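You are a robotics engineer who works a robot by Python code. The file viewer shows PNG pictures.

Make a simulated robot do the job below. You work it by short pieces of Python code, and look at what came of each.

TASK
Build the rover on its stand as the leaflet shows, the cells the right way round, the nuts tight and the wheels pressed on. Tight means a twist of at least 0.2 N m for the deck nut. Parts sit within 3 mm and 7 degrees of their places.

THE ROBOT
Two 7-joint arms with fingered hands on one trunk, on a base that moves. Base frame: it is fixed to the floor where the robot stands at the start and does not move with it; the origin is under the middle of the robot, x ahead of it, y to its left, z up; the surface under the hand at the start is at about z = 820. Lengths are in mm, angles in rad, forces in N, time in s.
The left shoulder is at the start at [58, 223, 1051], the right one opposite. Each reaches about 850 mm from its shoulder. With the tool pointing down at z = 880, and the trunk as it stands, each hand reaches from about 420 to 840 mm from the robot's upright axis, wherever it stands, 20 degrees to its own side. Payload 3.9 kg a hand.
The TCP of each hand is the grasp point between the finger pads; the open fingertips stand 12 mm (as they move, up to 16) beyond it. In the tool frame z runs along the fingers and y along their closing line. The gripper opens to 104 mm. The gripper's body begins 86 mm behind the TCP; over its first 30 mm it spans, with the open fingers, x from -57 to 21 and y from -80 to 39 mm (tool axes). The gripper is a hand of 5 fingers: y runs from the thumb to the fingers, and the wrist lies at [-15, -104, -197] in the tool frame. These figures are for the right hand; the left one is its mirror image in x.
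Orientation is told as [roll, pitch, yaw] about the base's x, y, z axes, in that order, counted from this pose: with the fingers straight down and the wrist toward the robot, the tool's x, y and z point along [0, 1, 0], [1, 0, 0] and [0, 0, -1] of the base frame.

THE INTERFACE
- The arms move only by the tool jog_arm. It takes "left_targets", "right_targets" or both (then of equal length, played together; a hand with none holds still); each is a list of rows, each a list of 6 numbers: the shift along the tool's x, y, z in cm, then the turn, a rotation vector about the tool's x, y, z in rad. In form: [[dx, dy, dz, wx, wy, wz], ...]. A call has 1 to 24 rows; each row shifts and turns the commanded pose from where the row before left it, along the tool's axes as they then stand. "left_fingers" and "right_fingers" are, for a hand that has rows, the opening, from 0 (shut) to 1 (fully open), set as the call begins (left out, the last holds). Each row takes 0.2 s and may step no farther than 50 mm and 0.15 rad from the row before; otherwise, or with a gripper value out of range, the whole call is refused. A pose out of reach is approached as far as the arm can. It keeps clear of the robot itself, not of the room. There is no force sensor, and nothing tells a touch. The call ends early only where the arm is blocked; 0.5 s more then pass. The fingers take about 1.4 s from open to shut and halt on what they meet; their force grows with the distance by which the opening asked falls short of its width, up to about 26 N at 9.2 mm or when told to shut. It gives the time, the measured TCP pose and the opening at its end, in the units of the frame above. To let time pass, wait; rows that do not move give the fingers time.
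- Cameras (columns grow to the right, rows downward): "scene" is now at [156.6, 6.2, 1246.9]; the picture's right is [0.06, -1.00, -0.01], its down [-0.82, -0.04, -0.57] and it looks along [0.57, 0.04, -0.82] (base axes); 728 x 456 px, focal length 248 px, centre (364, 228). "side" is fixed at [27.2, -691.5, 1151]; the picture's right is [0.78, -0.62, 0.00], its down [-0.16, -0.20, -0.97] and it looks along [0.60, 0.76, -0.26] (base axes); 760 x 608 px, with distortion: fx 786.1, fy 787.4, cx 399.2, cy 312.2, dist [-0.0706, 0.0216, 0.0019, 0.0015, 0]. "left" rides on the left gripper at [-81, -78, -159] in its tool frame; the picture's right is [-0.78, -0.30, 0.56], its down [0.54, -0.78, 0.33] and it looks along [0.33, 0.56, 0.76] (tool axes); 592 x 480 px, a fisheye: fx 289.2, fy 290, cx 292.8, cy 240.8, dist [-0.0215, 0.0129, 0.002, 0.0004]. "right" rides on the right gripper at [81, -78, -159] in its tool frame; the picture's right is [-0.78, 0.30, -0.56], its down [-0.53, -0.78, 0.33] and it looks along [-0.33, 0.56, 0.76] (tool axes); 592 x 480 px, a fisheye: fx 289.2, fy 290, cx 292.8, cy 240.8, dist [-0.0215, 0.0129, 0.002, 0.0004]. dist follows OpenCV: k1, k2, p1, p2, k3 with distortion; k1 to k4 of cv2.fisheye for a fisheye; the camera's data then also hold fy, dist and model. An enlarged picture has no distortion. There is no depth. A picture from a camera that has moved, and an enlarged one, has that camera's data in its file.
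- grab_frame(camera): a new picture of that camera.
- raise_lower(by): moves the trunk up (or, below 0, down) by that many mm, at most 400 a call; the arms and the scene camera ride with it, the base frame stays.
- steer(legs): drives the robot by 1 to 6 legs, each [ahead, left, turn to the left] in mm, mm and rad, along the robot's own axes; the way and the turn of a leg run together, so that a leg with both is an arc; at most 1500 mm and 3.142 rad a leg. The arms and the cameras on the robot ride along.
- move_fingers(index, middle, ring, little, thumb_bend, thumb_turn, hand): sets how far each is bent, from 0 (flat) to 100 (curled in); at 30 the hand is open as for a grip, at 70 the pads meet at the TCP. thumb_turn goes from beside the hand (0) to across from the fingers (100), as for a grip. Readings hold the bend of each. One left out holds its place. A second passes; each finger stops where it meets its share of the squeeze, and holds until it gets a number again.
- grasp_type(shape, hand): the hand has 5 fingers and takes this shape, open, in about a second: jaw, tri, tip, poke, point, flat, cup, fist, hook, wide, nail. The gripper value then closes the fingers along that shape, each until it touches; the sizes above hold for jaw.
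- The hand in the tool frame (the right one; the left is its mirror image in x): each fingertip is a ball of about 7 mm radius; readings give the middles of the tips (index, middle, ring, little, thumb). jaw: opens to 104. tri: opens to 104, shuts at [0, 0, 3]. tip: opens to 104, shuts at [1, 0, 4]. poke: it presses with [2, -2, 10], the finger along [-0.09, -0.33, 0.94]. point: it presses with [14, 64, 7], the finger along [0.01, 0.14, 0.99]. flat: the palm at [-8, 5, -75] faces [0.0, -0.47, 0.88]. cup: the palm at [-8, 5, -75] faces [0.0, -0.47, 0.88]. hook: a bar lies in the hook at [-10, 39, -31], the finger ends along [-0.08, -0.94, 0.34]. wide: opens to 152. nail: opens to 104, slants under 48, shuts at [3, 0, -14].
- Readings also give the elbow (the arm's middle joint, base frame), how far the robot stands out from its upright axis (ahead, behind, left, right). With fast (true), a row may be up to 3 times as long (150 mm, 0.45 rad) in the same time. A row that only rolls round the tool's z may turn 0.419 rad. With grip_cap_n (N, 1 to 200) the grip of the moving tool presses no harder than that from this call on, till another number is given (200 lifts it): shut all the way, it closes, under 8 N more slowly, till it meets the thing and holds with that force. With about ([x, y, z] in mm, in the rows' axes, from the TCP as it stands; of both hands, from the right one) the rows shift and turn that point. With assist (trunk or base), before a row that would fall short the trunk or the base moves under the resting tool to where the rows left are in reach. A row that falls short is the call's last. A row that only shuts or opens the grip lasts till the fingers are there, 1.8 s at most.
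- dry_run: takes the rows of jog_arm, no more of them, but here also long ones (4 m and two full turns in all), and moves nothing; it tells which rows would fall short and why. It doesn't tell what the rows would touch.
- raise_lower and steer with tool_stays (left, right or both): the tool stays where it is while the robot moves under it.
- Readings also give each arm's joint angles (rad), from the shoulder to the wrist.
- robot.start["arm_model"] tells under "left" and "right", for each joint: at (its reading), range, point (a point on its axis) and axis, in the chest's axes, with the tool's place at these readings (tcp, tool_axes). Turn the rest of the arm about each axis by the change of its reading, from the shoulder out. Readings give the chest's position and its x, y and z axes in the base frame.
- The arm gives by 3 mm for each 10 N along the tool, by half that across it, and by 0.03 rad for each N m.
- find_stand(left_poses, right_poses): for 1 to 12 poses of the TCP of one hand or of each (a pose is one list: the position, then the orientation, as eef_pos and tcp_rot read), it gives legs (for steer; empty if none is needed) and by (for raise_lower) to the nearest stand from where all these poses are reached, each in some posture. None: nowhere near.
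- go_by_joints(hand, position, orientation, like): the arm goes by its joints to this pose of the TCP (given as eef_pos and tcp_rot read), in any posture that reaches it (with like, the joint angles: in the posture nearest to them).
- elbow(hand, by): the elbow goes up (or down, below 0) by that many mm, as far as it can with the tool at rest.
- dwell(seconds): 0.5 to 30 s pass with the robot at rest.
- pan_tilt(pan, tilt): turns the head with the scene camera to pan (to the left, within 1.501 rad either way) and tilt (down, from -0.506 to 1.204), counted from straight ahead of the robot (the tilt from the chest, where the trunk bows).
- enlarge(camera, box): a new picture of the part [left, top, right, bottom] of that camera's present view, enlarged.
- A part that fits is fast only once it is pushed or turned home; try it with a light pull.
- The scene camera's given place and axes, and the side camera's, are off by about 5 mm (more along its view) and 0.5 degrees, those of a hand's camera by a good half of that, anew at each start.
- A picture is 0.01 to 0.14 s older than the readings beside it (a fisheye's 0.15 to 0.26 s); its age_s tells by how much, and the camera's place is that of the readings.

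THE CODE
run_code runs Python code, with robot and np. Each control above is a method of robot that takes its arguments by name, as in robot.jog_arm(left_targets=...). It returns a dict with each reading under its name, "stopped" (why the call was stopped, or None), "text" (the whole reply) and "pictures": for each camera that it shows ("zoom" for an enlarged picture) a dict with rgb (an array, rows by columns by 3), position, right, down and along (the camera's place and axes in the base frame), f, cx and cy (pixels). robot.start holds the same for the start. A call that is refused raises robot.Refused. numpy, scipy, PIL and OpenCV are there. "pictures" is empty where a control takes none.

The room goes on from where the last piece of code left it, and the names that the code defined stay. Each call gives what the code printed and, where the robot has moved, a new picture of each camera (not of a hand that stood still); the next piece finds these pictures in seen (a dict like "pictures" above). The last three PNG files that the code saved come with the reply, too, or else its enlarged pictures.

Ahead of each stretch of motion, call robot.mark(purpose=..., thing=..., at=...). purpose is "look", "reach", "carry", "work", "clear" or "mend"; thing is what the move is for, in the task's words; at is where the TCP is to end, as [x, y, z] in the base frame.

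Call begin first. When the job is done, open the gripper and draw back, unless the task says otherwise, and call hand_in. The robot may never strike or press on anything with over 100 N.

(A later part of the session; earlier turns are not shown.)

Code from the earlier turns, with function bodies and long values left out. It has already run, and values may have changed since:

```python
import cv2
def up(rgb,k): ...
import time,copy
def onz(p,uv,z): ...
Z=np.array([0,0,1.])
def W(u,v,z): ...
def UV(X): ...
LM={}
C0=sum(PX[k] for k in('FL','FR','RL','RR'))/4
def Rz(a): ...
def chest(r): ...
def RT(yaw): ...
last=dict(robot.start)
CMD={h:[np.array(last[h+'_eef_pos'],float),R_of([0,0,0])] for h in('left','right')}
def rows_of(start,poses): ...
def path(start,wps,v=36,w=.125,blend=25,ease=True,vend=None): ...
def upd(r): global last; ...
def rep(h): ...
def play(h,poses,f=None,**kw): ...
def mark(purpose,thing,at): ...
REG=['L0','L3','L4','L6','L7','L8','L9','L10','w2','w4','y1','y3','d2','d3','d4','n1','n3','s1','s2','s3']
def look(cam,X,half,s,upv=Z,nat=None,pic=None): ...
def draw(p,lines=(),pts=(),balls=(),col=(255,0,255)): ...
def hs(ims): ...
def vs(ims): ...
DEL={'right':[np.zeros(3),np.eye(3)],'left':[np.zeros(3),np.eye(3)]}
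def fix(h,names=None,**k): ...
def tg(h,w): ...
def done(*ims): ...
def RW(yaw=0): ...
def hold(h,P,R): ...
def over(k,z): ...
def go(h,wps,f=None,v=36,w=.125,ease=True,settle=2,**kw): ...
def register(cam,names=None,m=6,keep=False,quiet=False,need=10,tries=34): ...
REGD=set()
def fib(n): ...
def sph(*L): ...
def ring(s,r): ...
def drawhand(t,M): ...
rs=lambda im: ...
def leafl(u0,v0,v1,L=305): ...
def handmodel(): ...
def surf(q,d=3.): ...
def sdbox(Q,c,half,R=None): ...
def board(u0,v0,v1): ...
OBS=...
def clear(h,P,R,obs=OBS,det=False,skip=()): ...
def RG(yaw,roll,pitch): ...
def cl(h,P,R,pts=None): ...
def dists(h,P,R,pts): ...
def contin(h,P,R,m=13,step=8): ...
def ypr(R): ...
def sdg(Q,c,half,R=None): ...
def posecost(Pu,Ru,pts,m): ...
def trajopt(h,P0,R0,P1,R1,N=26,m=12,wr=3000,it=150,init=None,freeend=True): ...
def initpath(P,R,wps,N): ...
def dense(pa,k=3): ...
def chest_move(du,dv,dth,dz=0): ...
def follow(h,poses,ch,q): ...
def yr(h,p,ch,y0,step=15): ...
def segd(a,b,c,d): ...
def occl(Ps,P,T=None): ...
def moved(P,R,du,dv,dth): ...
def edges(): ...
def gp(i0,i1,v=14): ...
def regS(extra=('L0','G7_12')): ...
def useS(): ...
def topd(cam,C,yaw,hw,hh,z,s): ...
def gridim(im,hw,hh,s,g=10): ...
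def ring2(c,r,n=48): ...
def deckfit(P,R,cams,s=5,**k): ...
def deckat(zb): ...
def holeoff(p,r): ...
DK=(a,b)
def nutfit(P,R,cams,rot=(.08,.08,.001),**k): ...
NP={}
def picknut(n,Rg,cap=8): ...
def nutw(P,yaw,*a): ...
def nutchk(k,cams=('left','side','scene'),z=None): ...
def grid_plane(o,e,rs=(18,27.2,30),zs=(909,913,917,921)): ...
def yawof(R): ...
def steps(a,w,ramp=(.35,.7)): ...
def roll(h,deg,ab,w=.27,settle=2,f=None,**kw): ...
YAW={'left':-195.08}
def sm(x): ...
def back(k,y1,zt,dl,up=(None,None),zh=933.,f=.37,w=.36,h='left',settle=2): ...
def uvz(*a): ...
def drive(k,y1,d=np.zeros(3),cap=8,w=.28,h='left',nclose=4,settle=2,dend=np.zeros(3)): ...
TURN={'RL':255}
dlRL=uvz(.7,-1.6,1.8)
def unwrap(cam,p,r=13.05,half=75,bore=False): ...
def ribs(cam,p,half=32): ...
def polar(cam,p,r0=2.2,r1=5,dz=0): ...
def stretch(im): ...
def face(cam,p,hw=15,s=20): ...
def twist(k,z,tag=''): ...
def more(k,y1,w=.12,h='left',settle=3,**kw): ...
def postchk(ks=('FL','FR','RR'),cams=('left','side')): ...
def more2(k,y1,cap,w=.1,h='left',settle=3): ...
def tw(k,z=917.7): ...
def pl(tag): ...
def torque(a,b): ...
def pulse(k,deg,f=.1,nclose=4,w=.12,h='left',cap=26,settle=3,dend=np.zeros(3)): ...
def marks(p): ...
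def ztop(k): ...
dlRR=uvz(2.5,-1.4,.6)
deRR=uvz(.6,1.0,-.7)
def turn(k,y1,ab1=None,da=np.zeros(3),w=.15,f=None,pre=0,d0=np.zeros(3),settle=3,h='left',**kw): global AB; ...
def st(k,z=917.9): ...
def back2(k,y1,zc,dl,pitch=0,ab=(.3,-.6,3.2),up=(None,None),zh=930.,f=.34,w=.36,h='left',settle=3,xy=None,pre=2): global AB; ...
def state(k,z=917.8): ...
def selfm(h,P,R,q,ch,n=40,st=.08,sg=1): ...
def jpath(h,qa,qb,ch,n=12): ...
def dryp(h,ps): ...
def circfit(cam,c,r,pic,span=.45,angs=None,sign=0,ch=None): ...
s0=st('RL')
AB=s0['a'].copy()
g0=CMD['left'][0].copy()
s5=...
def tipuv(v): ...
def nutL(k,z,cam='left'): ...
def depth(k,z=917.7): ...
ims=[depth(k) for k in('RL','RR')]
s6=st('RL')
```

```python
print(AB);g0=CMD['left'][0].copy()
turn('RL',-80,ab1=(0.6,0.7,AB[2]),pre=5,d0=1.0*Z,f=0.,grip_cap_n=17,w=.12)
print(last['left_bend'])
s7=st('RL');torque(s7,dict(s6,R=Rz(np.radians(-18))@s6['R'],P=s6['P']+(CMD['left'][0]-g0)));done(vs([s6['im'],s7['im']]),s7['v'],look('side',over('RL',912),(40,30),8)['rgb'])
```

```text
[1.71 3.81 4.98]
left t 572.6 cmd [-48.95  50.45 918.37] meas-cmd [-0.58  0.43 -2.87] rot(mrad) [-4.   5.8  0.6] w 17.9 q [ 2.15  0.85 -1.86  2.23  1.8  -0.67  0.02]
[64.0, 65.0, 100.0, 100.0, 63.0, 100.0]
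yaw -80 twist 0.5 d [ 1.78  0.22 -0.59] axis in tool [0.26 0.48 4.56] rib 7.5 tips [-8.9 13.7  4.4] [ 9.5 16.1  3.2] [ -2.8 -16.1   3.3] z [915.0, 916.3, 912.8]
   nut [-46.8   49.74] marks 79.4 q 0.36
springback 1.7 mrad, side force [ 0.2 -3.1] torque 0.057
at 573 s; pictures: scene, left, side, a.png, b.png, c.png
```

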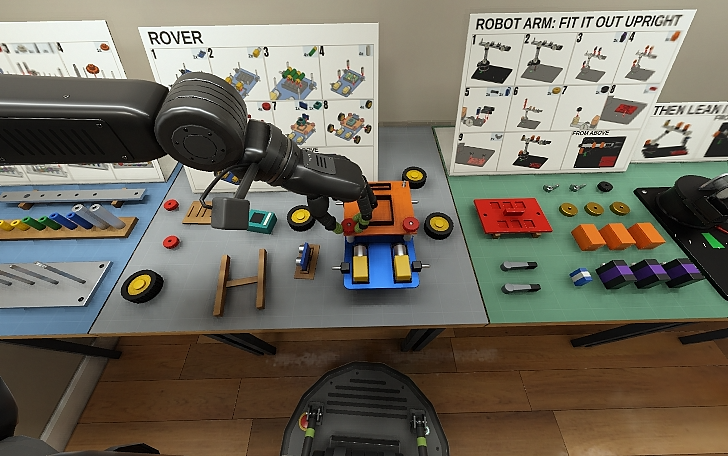

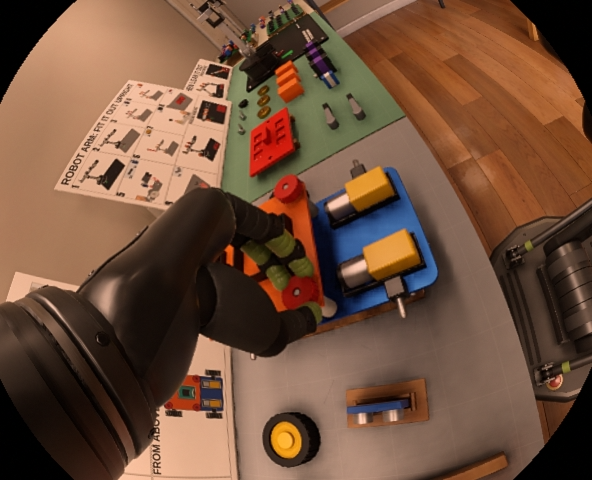

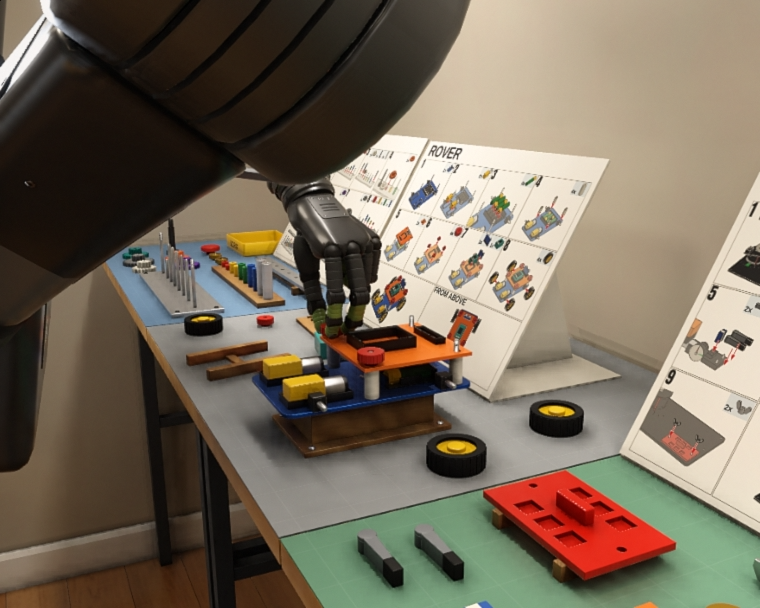

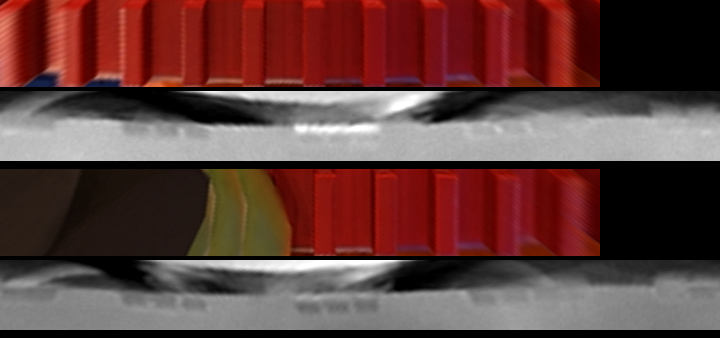

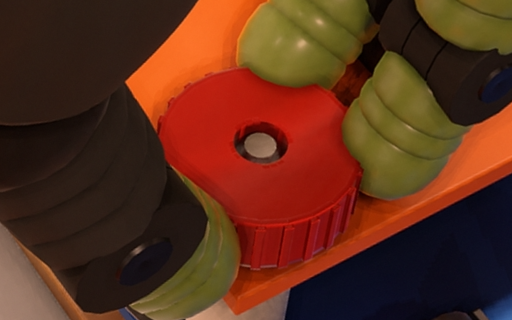

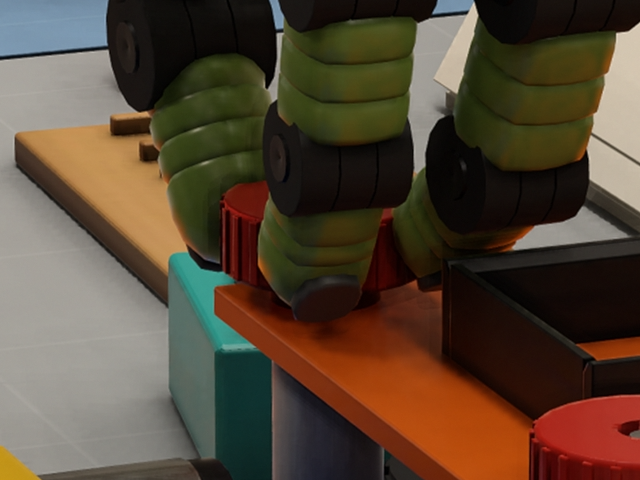

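```python
print({k:UV(v) for k,v in NP.items()});print(UV(C0+dlRL)-UV(C0),UV(C0+dlRR)-UV(C0),UV(C0+deRR)-UV(C0))
c0,R0=CMD['left'];RgN=RT(45)
wps=[(c0-1*R0[:,1]+.3*Z,R0,.5),(c0-1*R0[:,1]+22*Z,R0,10),(W(-45,130,960),RT(-55)),tg('left',(NP['n2']+uvz(0,-25,70),RT(35))),tg('left',(NP['n2']+32*Z,RgN,20))]
ps=path(CMD['left'],wps,w=.14);print(len(ps),dryp('left',ps))
for f,(p_,r_) in zip(follow('left',ps,chest(last),np.array(last['left_joint angles'])),ps): print(UV(p_).round(0),round(yawof(r_)),round(f[0],1),round(f[1],2),clear('left',p_,r_))
print(OBS.keys())
done()
```

```text
{'n1': array([ 77.35, 444.23, 833.76]), 'n2': array([-17.96, 404.54, 833.72]), 'n3': array([-72.38, 347.2 , 833.71]), 'n4': array([-122.93,  357.8 ,  833.76])}
[ 0.7 -1.6  1.8] [ 2.5 -1.4  0.6] [ 0.6  1.  -0.7]
23 every row is in reach
[-49.  51. 918.] -80 0.0 0.29 83.4
[-49.  51. 918.] -80 0.0 0.29 83.5
[-49.  51. 922.] -80 0.0 0.29 86.8
[-49.  51. 930.] -80 0.0 0.3 94.8
[-49.  57. 939.] -80 0.0 0.3 103.7
[-48.  73. 946.] -73 0.0 0.26 111.5
[-47.  97. 952.] -65 0.0 0.22 118.3
[-45. 121. 957.] -58 0.0 0.19 124.0
[-44. 144. 957.] -50 0.0 0.15 123.6
[-41. 165. 952.] -42 0.0 0.11 119.3
[-39. 187. 947.] -34 0.0 0.08 114.5
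[-37. 209. 943.] -27 0.0 0.05 109.7
[-35. 231. 938.] -19 5.9 0.05 105.0
[-32. 252. 933.] -11 10.3 0.05 100.2
[-30. 274. 928.] -3 12.5 0.05 95.4
[-28. 296. 924.] 5 12.3 0.05 90.6
[-26. 317. 919.] 12 9.7 0.05 85.9
[-23. 339. 914.] 20 4.7 0.05 81.1
[-21. 361. 909.] 28 0.1 0.06 76.3
[-20. 379. 901.] 35 0.1 0.08 67.9
[-19. 392. 887.] 40 0.1 0.09 54.0
[-19. 402. 872.] 44 0.1 0.11 39.3
[-19. 405. 867.] 45 0.1 0.11 34.0
dict_keys(['rover', 'gear', 'wall', 'table', 'foot1', 'foot2', 'green'])
at 573 s; pictures: scene, side, a.png
```

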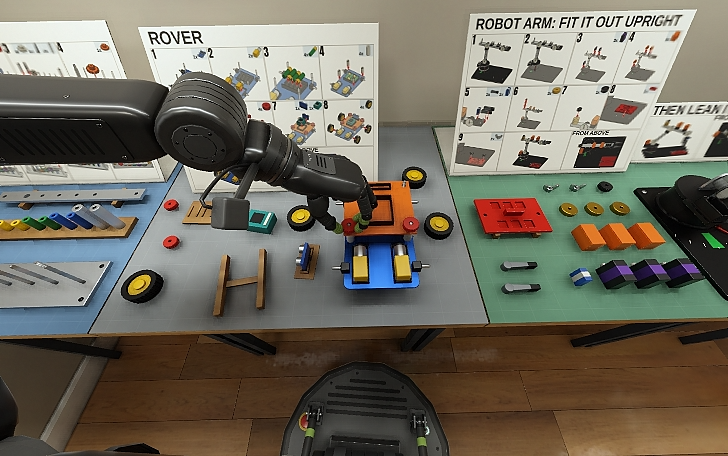

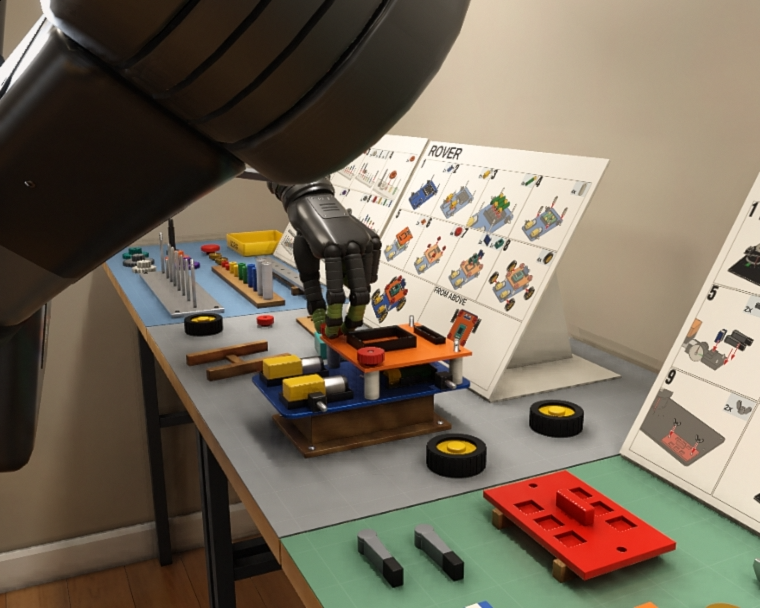

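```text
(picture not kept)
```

```python
mark('clear','deck nut, rear left',c0+22*Z)
play('left',[(c0-.5*R0[:,1],R0),(c0-1*R0[:,1],R0),(c0-1*R0[:,1]+.3*Z,R0),(c0-1*R0[:,1]+3*Z,R0),(c0-1*R0[:,1]+10*Z,R0),(c0-1*R0[:,1]+19*Z,R0)],.28)
mark('reach','deck nut, front left',NP['n2'])
wps=[(c0+uvz(3,14,30),R0,20),(W(-20,130,955),RT(-55)),(W(10,260,935),RT(-10)),tg('left',(NP['n2']+uvz(3,-25,65),RT(35))),tg('left',(NP['n2']+32*Z,RgN,16))]
ps=path(CMD['left'],wps,w=.14);t=dryp('left',ps);print(len(ps),t)
if 'every' in t:
    play('left',ps+[ps[-1]]*2,.38);fix('left')
    p_,r_,im=nutfit(NP['n2'],RW(),('left','scene'),rot=(.001,.001,.001));print(UV(p_)-UV(NP['n2']),last['left_fingertips'])
    done(im)
```

```text
left t 575.1 cmd [-49.13  51.43 937.26] meas-cmd [ 0.8   1.45 -0.26] rot(mrad) [ 7.2  5.8 -0.1] w 29.4 q [ 2.22  0.85 -1.85  2.21  1.89 -0.71 -0.01]
20 every row is in reach
left t 580.4 cmd [-19.14 405.21 866.89] meas-cmd [-0.67 -2.27 -2.19] rot(mrad) [ 0.6  0.5 -2.6] w 38.5 q [ 2.37  1.51 -2.17  2.41  0.98 -1.68  1.72]
left reg n 10 med 0.04 bad [] e [ 0.06 -0.83  0.92]
left true [-19.35 404.49 865.8 ] true-cmd [-0.21 -0.72 -1.09] rot mrad [ 1.9  0.8 -1.9]
fit [-17.97 404.51 833.99] drot deg [-0.  0. -0.] inl [0.6, 0.43]
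tilt u,v deg [0.01 0.  ]
[-0.02 -0.03  0.27] [[-9.1, 27.6, 4.2], [8.2, 26.7, 3.9], [25.4, -7.5, -56.1], [35.9, -7.4, -61.9], [-0.4, -27.1, 3.1]]
at 580 s; pictures: scene, left, side, a.png
```

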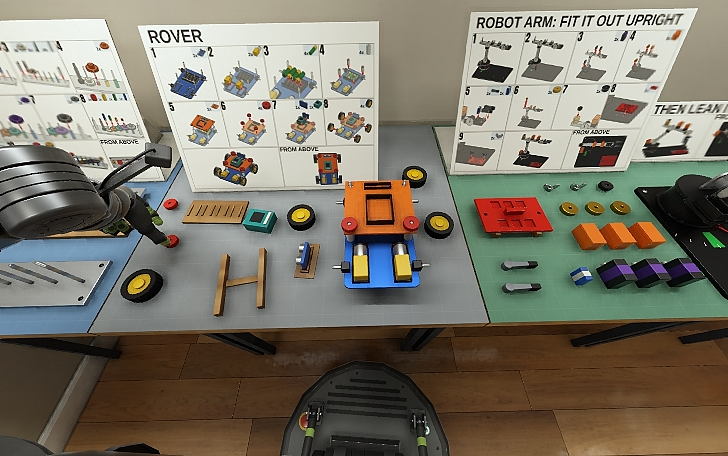

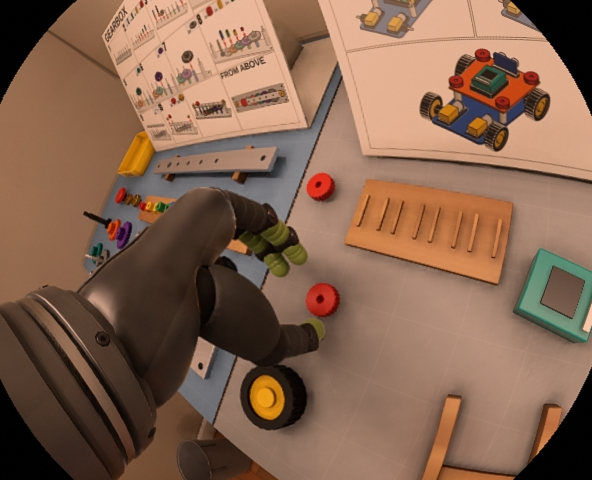

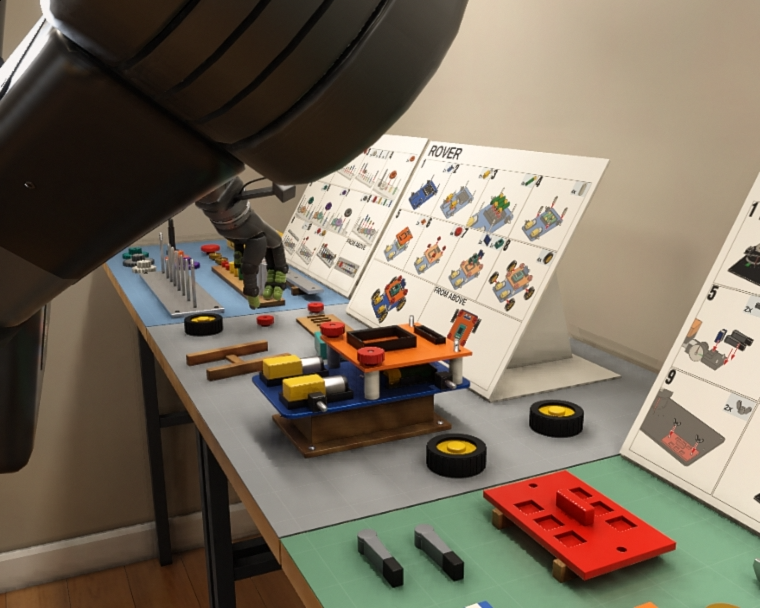

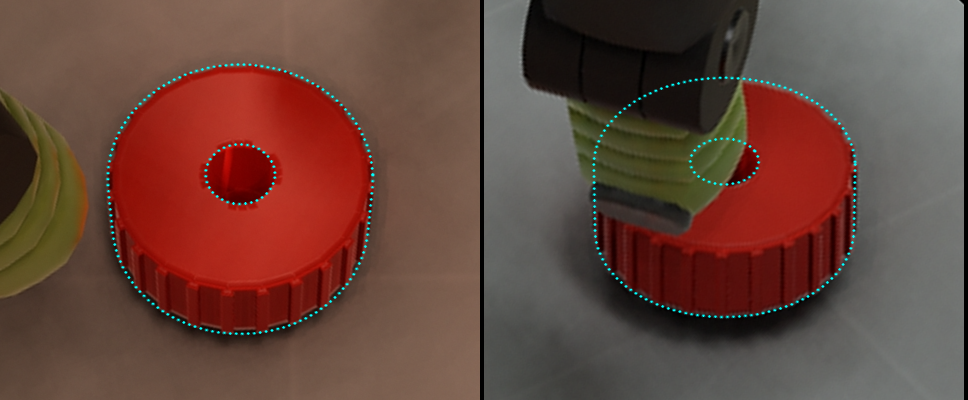

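```python
picknut('n2',RgN)
print(last['left_width'])
c0,R0=CMD['left'];mark('carry','deck nut, front left',over('FL',923))
DELs=copy.deepcopy(DEL['left']);DEL['left'][0]=uvz(1.3,-.6,0)
wps=[(c0+12*Z,R0,7),(c0+uvz(5,-30,70),R0,30),tg('left',nutw(W(45,130,950),50)),tg('left',nutw(over('FL',943),50,22)),tg('left',nutw(over('FL',934.5),50,5))]
ps=path(CMD['left'],wps);t=dryp('left',ps);print(len(ps),t)
if 'every' in t and 18<last['left_width']<28:
    play('left',ps+[ps[-1]]*2);YAW['left']=50
    p_,r_,im=nutchk('FL',('left','side'));pc=postchk(('FR',));done(im,pc)
```

```text
left t 581.8 cmd [-17.6  404.69 835.71] meas-cmd [-0.34 -0.43 -1.21] rot(mrad) [-0.9  7.9 -4.2] w 38.5 q [ 2.29  1.51 -2.21  2.4   0.9  -1.61  1.76]
left t 583.2 cmd [-17.6  404.69 835.71] meas-cmd [-0.1  -1.09  0.09] rot(mrad) [-0.9  7.9 -6.2] w 16.1 q [ 2.29  1.5  -2.21  2.4   0.9  -1.61  1.77]
[[-9.0, 14.3, 4.2], [9.5, 13.3, 3.7], [24.8, -7.2, -57.0], [36.1, -8.0, -63.8], [-0.1, -19.9, 2.9]]
16.1
18 every row is in reach
at 583 s; pictures: scene, left, side
```

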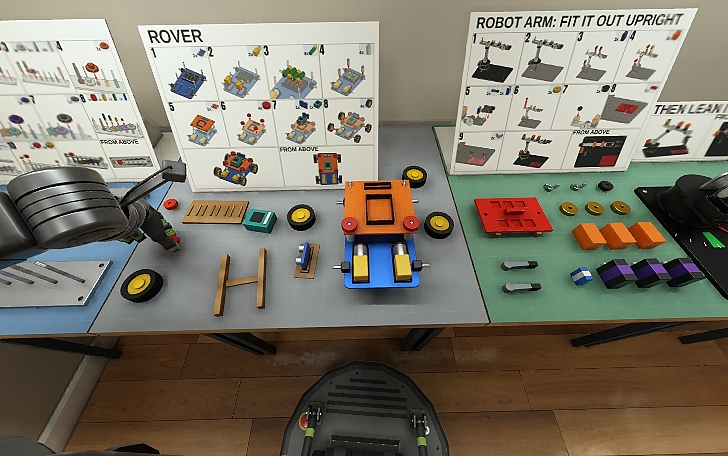

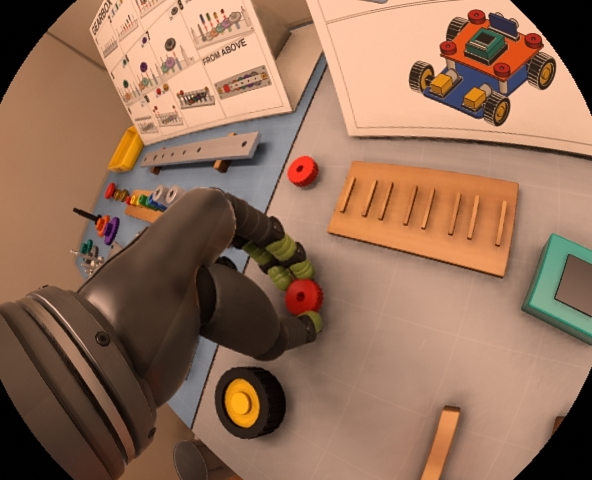

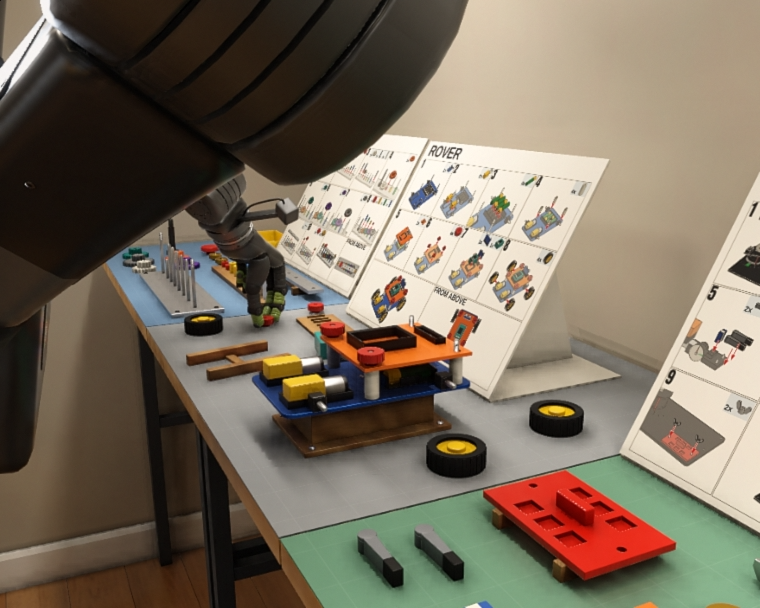

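```python
register('left',[n for n in REG if n in LM],quiet=True)
p_,r_,im0=nutfit(NP['n2']-2*R0[:,1],RW(),('left','side'),rot=(.05,.05,.001));hold('left',p_,RW())
if abs(r_[2,2])>.995:
    wps=[(c0+12*Z,R0,7),(c0+uvz(5,-30,70),R0,30),tg('left',nutw(W(45,130,950),50)),tg('left',nutw(over('FL',943),50,22)),tg('left',nutw(over('FL',934.5),50,5))]
    ps=path(CMD['left'],wps)
    play('left',ps+[ps[-1]]*2);YAW['left']=50
    p_,r_,im=nutchk('FL',('left','side'));pc=postchk(('FR',));done(im0,im,pc)
else: done(im0)
```

```text
fit [-18.99 402.8  833.94] drot deg [-0.06 -0.15  0.  ] inl [0.55, 0.52]
tilt u,v deg [-0.28  0.69]
in tool [-0.68 -2.89  1.86]
left t 588.1 cmd [ 47.11  53.26 936.36] meas-cmd [-0.77 -1.05  0.24] rot(mrad) [ 1.5  5.1 -2.4] w 17.3 q [ 2.3   0.18 -1.92  1.77  1.65 -1.74  2.4 ]
left reg n 10 med 0.02 bad [] e [ 2.14 -0.8  -0.67]
left true [ 48.03  52.25 936.7 ] true-cmd [ 0.92 -1.01  0.34] rot mrad [-0.2  4.9 -1.4]
fit [ 47.81  51.08 935.41] drot deg [-0.29 -0.33 -0.  ] inl [0.49, 0.56]
tilt u,v deg [-2.06  2.67]
off [1.21 0.46 5.33] top 935.41 in tool [-0.59 -1.03  1.3 ]
FR [ 0.32 -0.56  0.31];
at 588 s; pictures: scene, left, side, a.png, b.png, c.png
```

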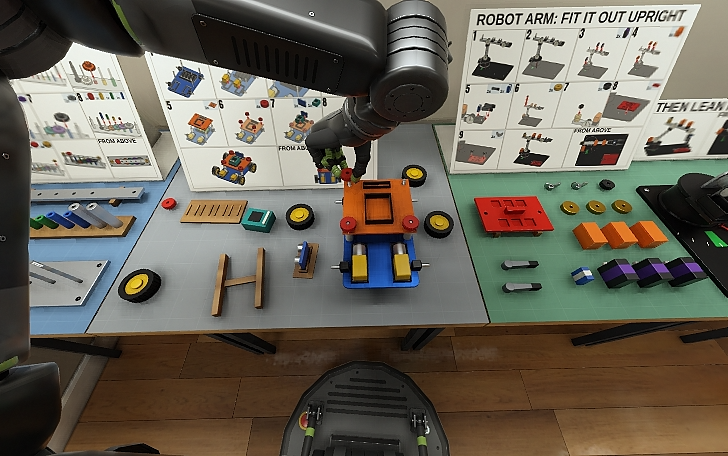

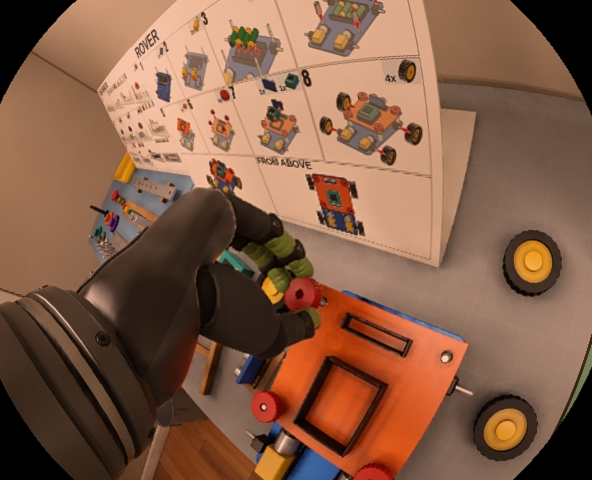

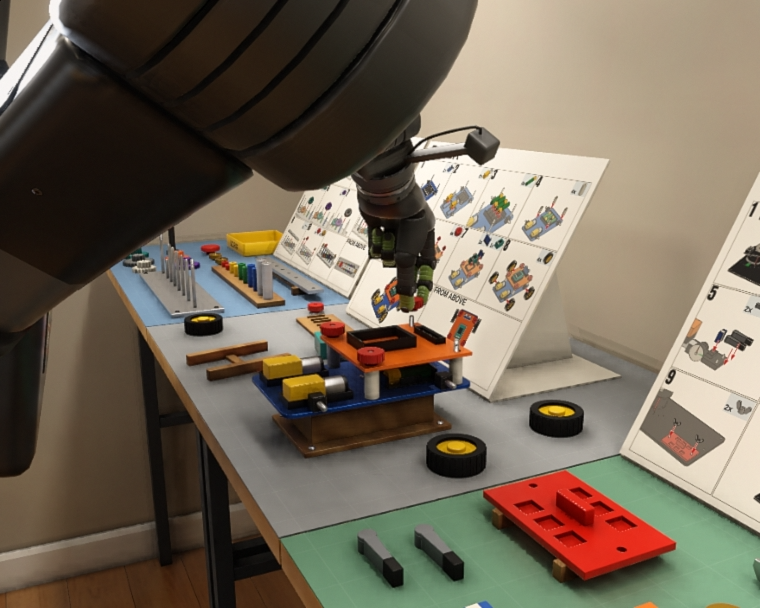

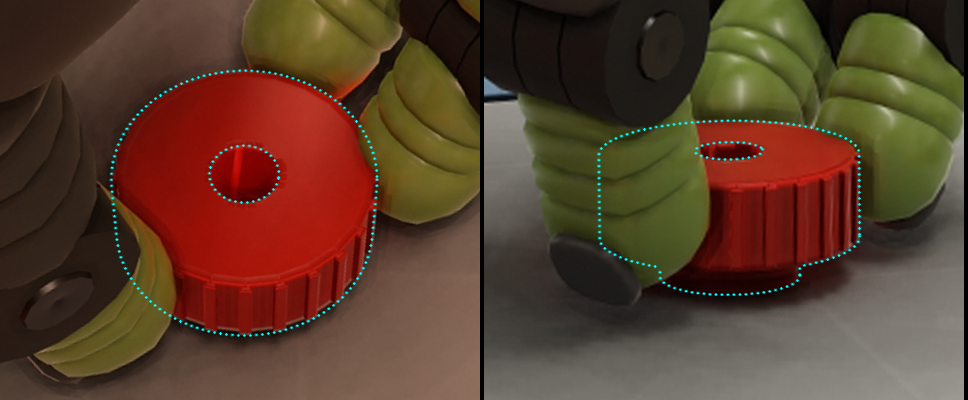

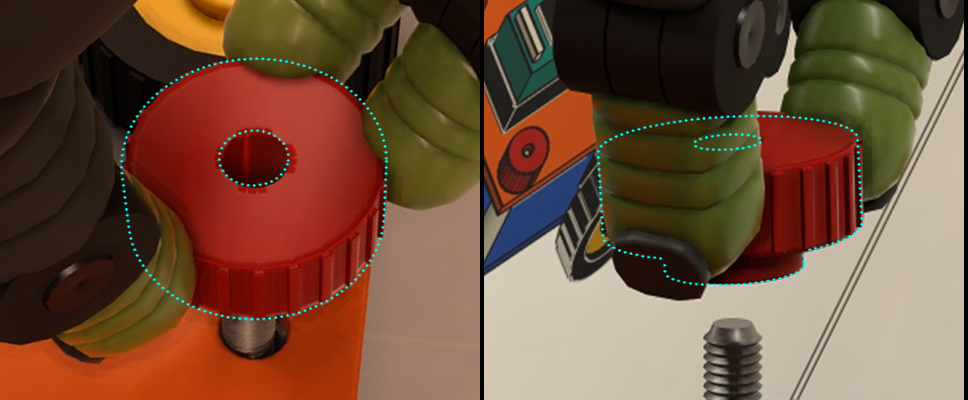

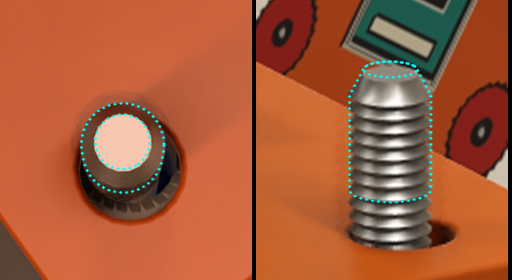

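```python
register('scene',quiet=False)
pa,ra,ima=nutfit(over('FL',935.6),RW(),('left','side','scene'),rot=(.001,.001,.001))
pb,rb,imb=nutfit(pa,RW(),('left','side','scene'),rot=(.04,.04,.001))
print(UV(pa)-UV(over('FL',917.1)),UV(pb-13*rb[:,2])-UV(over('FL',917.1)))
pc=postchk(('FL',),('side','scene'))
done(ima,imb,pc)
```

```text
scene reg n 10 med 0.04 bad [] e [ 0.1  -0.36  0.22]
fit [ 47.97  50.65 935.75] drot deg [-0. -0. -0.] inl [0.36, 0.46, 0.48]
tilt u,v deg [-0.    0.01]
fit [ 48.02  50.74 935.66] drot deg [-0.28 -0.02 -0.  ] inl [0.49, 0.46, 0.45]
tilt u,v deg [-0.16  1.88]
[ 0.9   0.64 18.65] [0.98 0.31 5.57]
FL [ 0.44 -0.58 -0.01];
at 588 s; pictures: a.png, b.png, c.png
```

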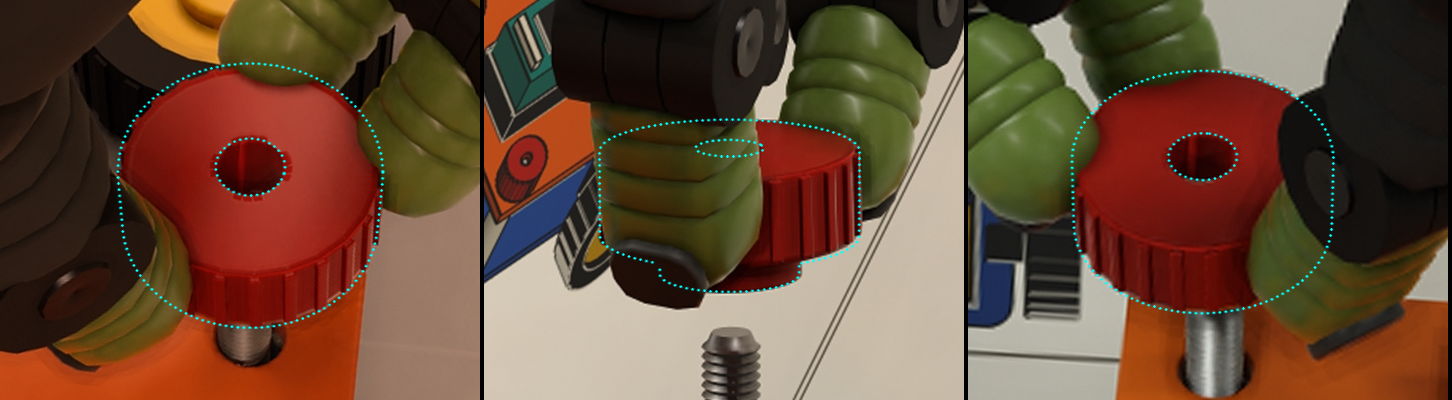

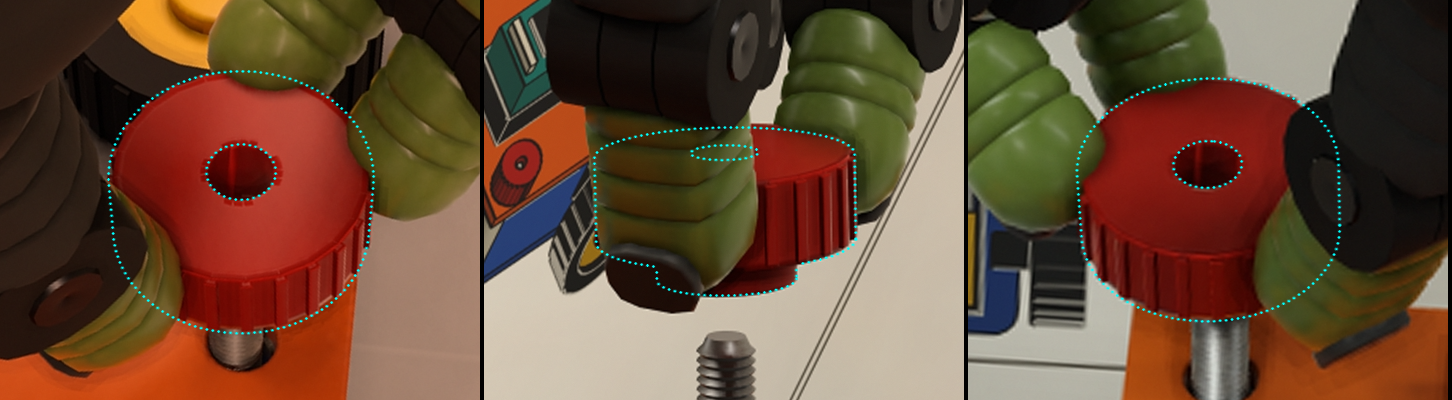

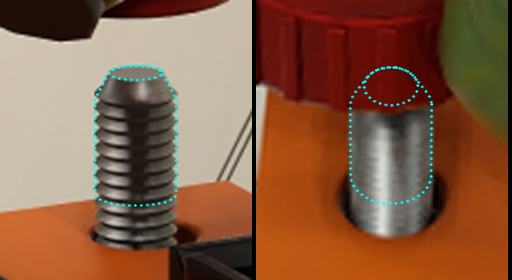

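```python
c0,R0=CMD['left'];c1=c0+uvz(-.55,-1.1,0)
go('left',[(c1-3*Z,R0,2.),(c1-13.8*Z,R0,2.6)],settle=2)
p_,r_,im=nutchk('FL',('left','side','scene'),z=922);print(UV(p_));done(im)
```

```text
left t 590.2 cmd [ 46.56  52.16 922.56] meas-cmd [ 0.24 -1.59 -1.36] rot(mrad) [ 0.2  3.5 -2.4] w 17.3 q [ 2.27  0.18 -1.93  1.78  1.63 -1.73  2.42]
left reg n 10 med 0.06 bad [] e [ 0.25 -0.67 -1.55]
left true [ 47.9   51.66 922.54] true-cmd [ 1.34 -0.5  -0.02] rot mrad [ 0.4  4.8 -1.3]
fit [ 47.53  49.68 921.96] drot deg [-0.08  0.08 -0.  ] inl [0.46, 0.42, 0.51]
tilt u,v deg [0.81 0.85]
off [ 0.27 -0.52 -8.14] top 921.96 in tool [-0.99 -1.75  0.59]
[ 47.53  49.68 921.96]
at 590 s; pictures: scene, left, side, a.png
```

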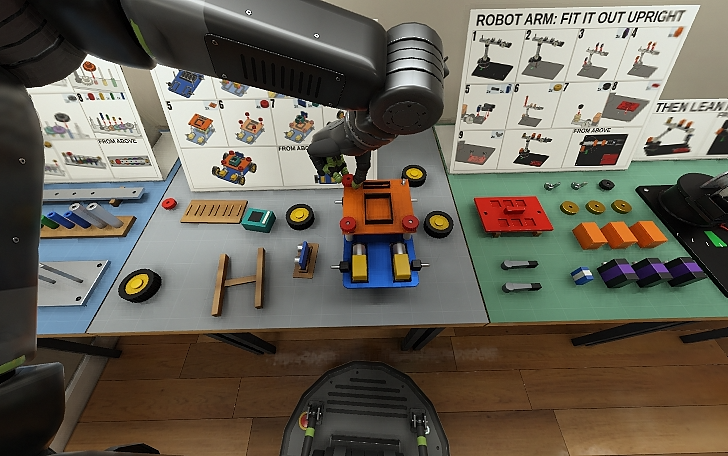

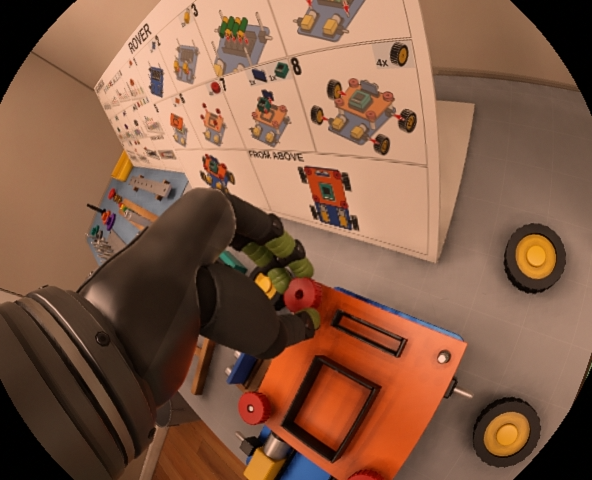

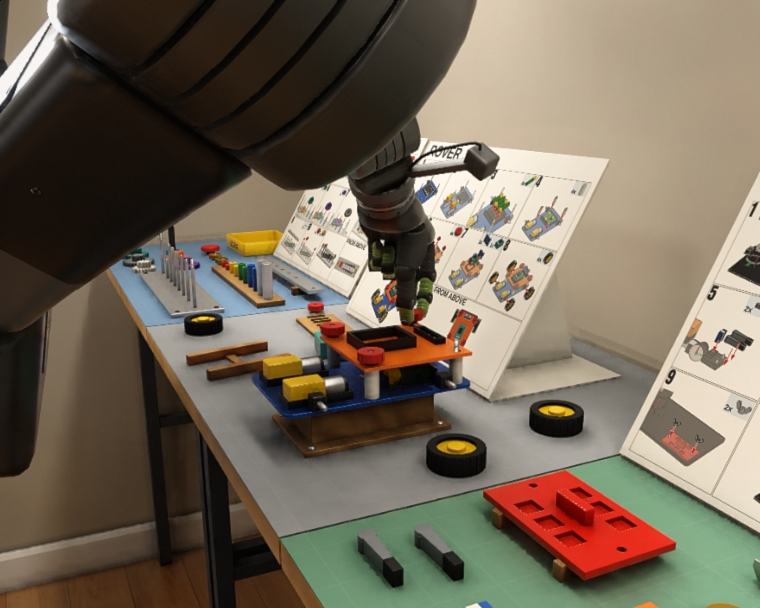

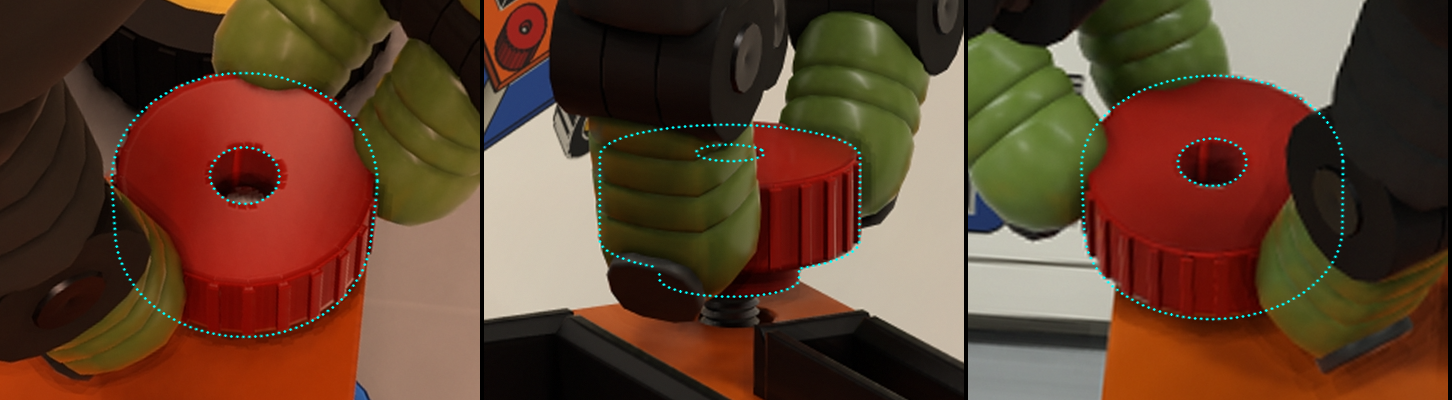

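```python
AB=np.array([-.8,-1.5,3.2]);TURN['FL']=0;YAW['left']=50
c0,R0=CMD['left'];a0=c0+R0@AB
ps=[(a0-Rz(np.radians(y-50))@R0@AB,Rz(np.radians(y-50))@R0) for y in np.linspace(50,-228,20)[1:]]
t=robot.dry_run(left_targets=rows_of(CMD['left'],ps))['text'].split('\n')[0];print(t)
print(min(clear('left',*p) for p in ps))
if 'every' in t:
    mark('work','deck nut, front left',over('FL',922))
    more_=drive('FL',-228,nclose=0,dend=uvz(0,-.5,-1.))
    p_,r_,im=nutchk('FL',('left','side','scene'),z=921.2);print(UV(p_),last['left_elbow'],last['left_fingertips']);done(im)
```

```text
every row is in reach
69.4
left t 594.7 cmd [ 44.61  50.56 921.56] meas-cmd [ 0.34 -0.9  -1.26] rot(mrad) [ 0.3  4.1 -1.6] w 16.2 q [ 2.11  0.03 -1.97  1.17  2.25 -2.01 -2.85]
left reg n 10 med 0.05 bad [] e [ 0.03  0.87 -0.39]
left true [ 46.42  49.83 921.25] true-cmd [ 1.81 -0.73 -0.31] rot mrad [1.8 3.3 7.1]
fit [ 47.89  49.6  921.18] drot deg [-0.01 -0.02  0.  ] inl [0.53, 0.7, 0.23]
tilt u,v deg [-0.32 -0.06]
off [ 0.89 -0.4  -8.92] top 921.18 in tool [-0.92 -1.16  0.07]
[ 47.89  49.6  921.18] [507.2, 152.5, 1164.5] [[-7.9, 14.0, 4.2], [8.9, 13.0, 3.7], [25.0, -6.0, -65.8], [37.1, -4.9, -71.5], [1.7, -18.5, 2.8]]
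at 595 s; pictures: scene, left, side, a.png
```

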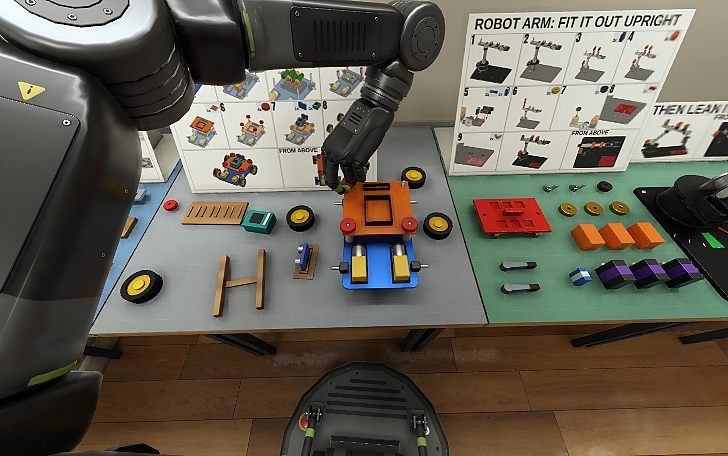

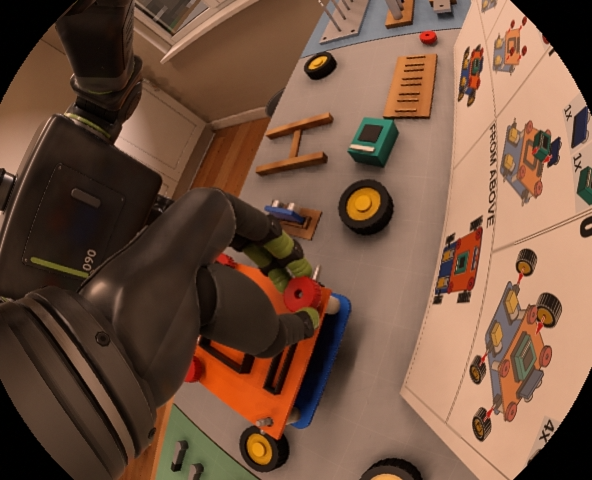

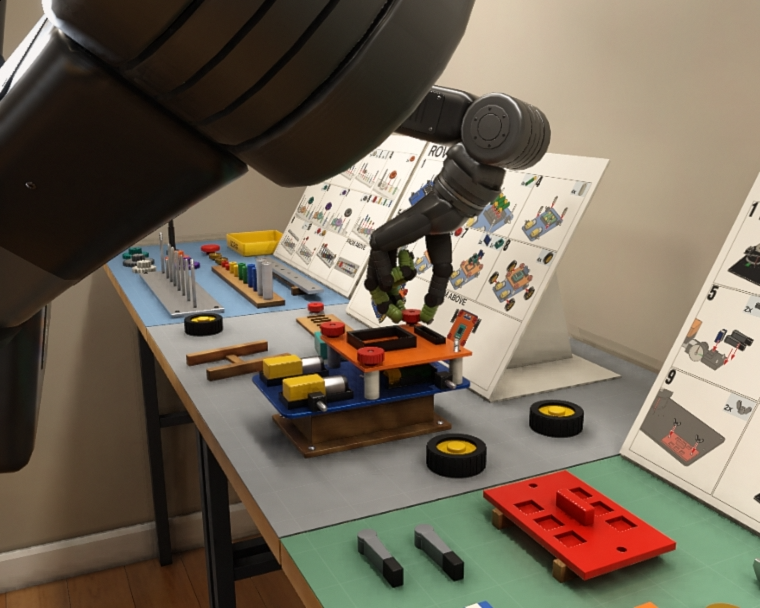

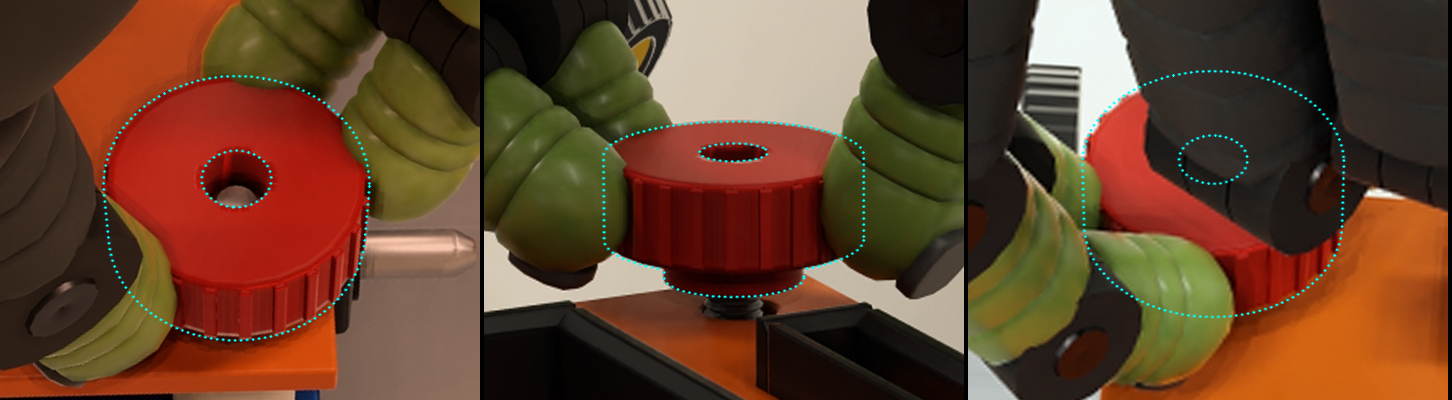

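```python
AB=np.array([-.3,-.7,0.]);dlFL=uvz(.7,0,0)
def cyc(k,ya,yb,zt,dl,dend,up,zh=928.,f=.35):
    r=back(k,ya,zt,dl,up=up,zh=zh,f=f,settle=0)
    if r.get('stopped') or 'short' in r['text']: return False
    r=drive(k,yb,dend=dend,settle=0);print(last['left_elbow'],last['left_fingertips'][0],last['left_fingertips'][1],last['left_fingertips'][4])
    return not(r.get('stopped') or 'short' in r['text'])
ok=cyc('FL',50,-228,921.9,dlFL,uvz(-.2,0,-.3),(-160,-30))
play('left',[tuple(CMD['left'])]*1) if False else None
p_,r_,im=nutchk('FL',('left','side'),z=920.4);print(UV(p_));done(im)
```

```text
left t 600.4 cmd [ 46.59  50.74 921.9 ] meas-cmd [-2.33 -0.3  -2.7 ] rot(mrad) [2.1 0.9 1.5] w 34.8 q [ 2.42  0.1  -2.1   1.78  1.75 -1.55  2.41]
left t 606.4 cmd [ 45.48  50.33 921.6 ] meas-cmd [-1.37 -1.05 -2.6 ] rot(mrad) [ 3.4 11.1 -2.6] w 12.8 q [ 2.11  0.02 -1.98  1.16  2.26 -2.01 -2.87]
[507.8, 151.2, 1165.7] [-9.2, 14.0, 5.5] [9.0, 14.7, 3.0] [0.5, -17.4, 2.8]
left reg n 10 med 0.04 bad [] e [ 0.24  0.15 -1.07]
left true [ 46.48  49.35 920.52] true-cmd [ 1.   -0.97 -1.08] rot mrad [1.5 6.1 1.6]
fit [ 46.97  49.74 920.45] drot deg [0. 0. 0.] inl [0.51, 0.71]
tilt u,v deg [-0.28 -0.04]
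off [-0.04 -0.26 -9.65] top 920.45 in tool [-0.62 -0.04  0.07]
[ 46.97  49.74 920.45]
at 606 s; pictures: scene, left, side, a.png
```

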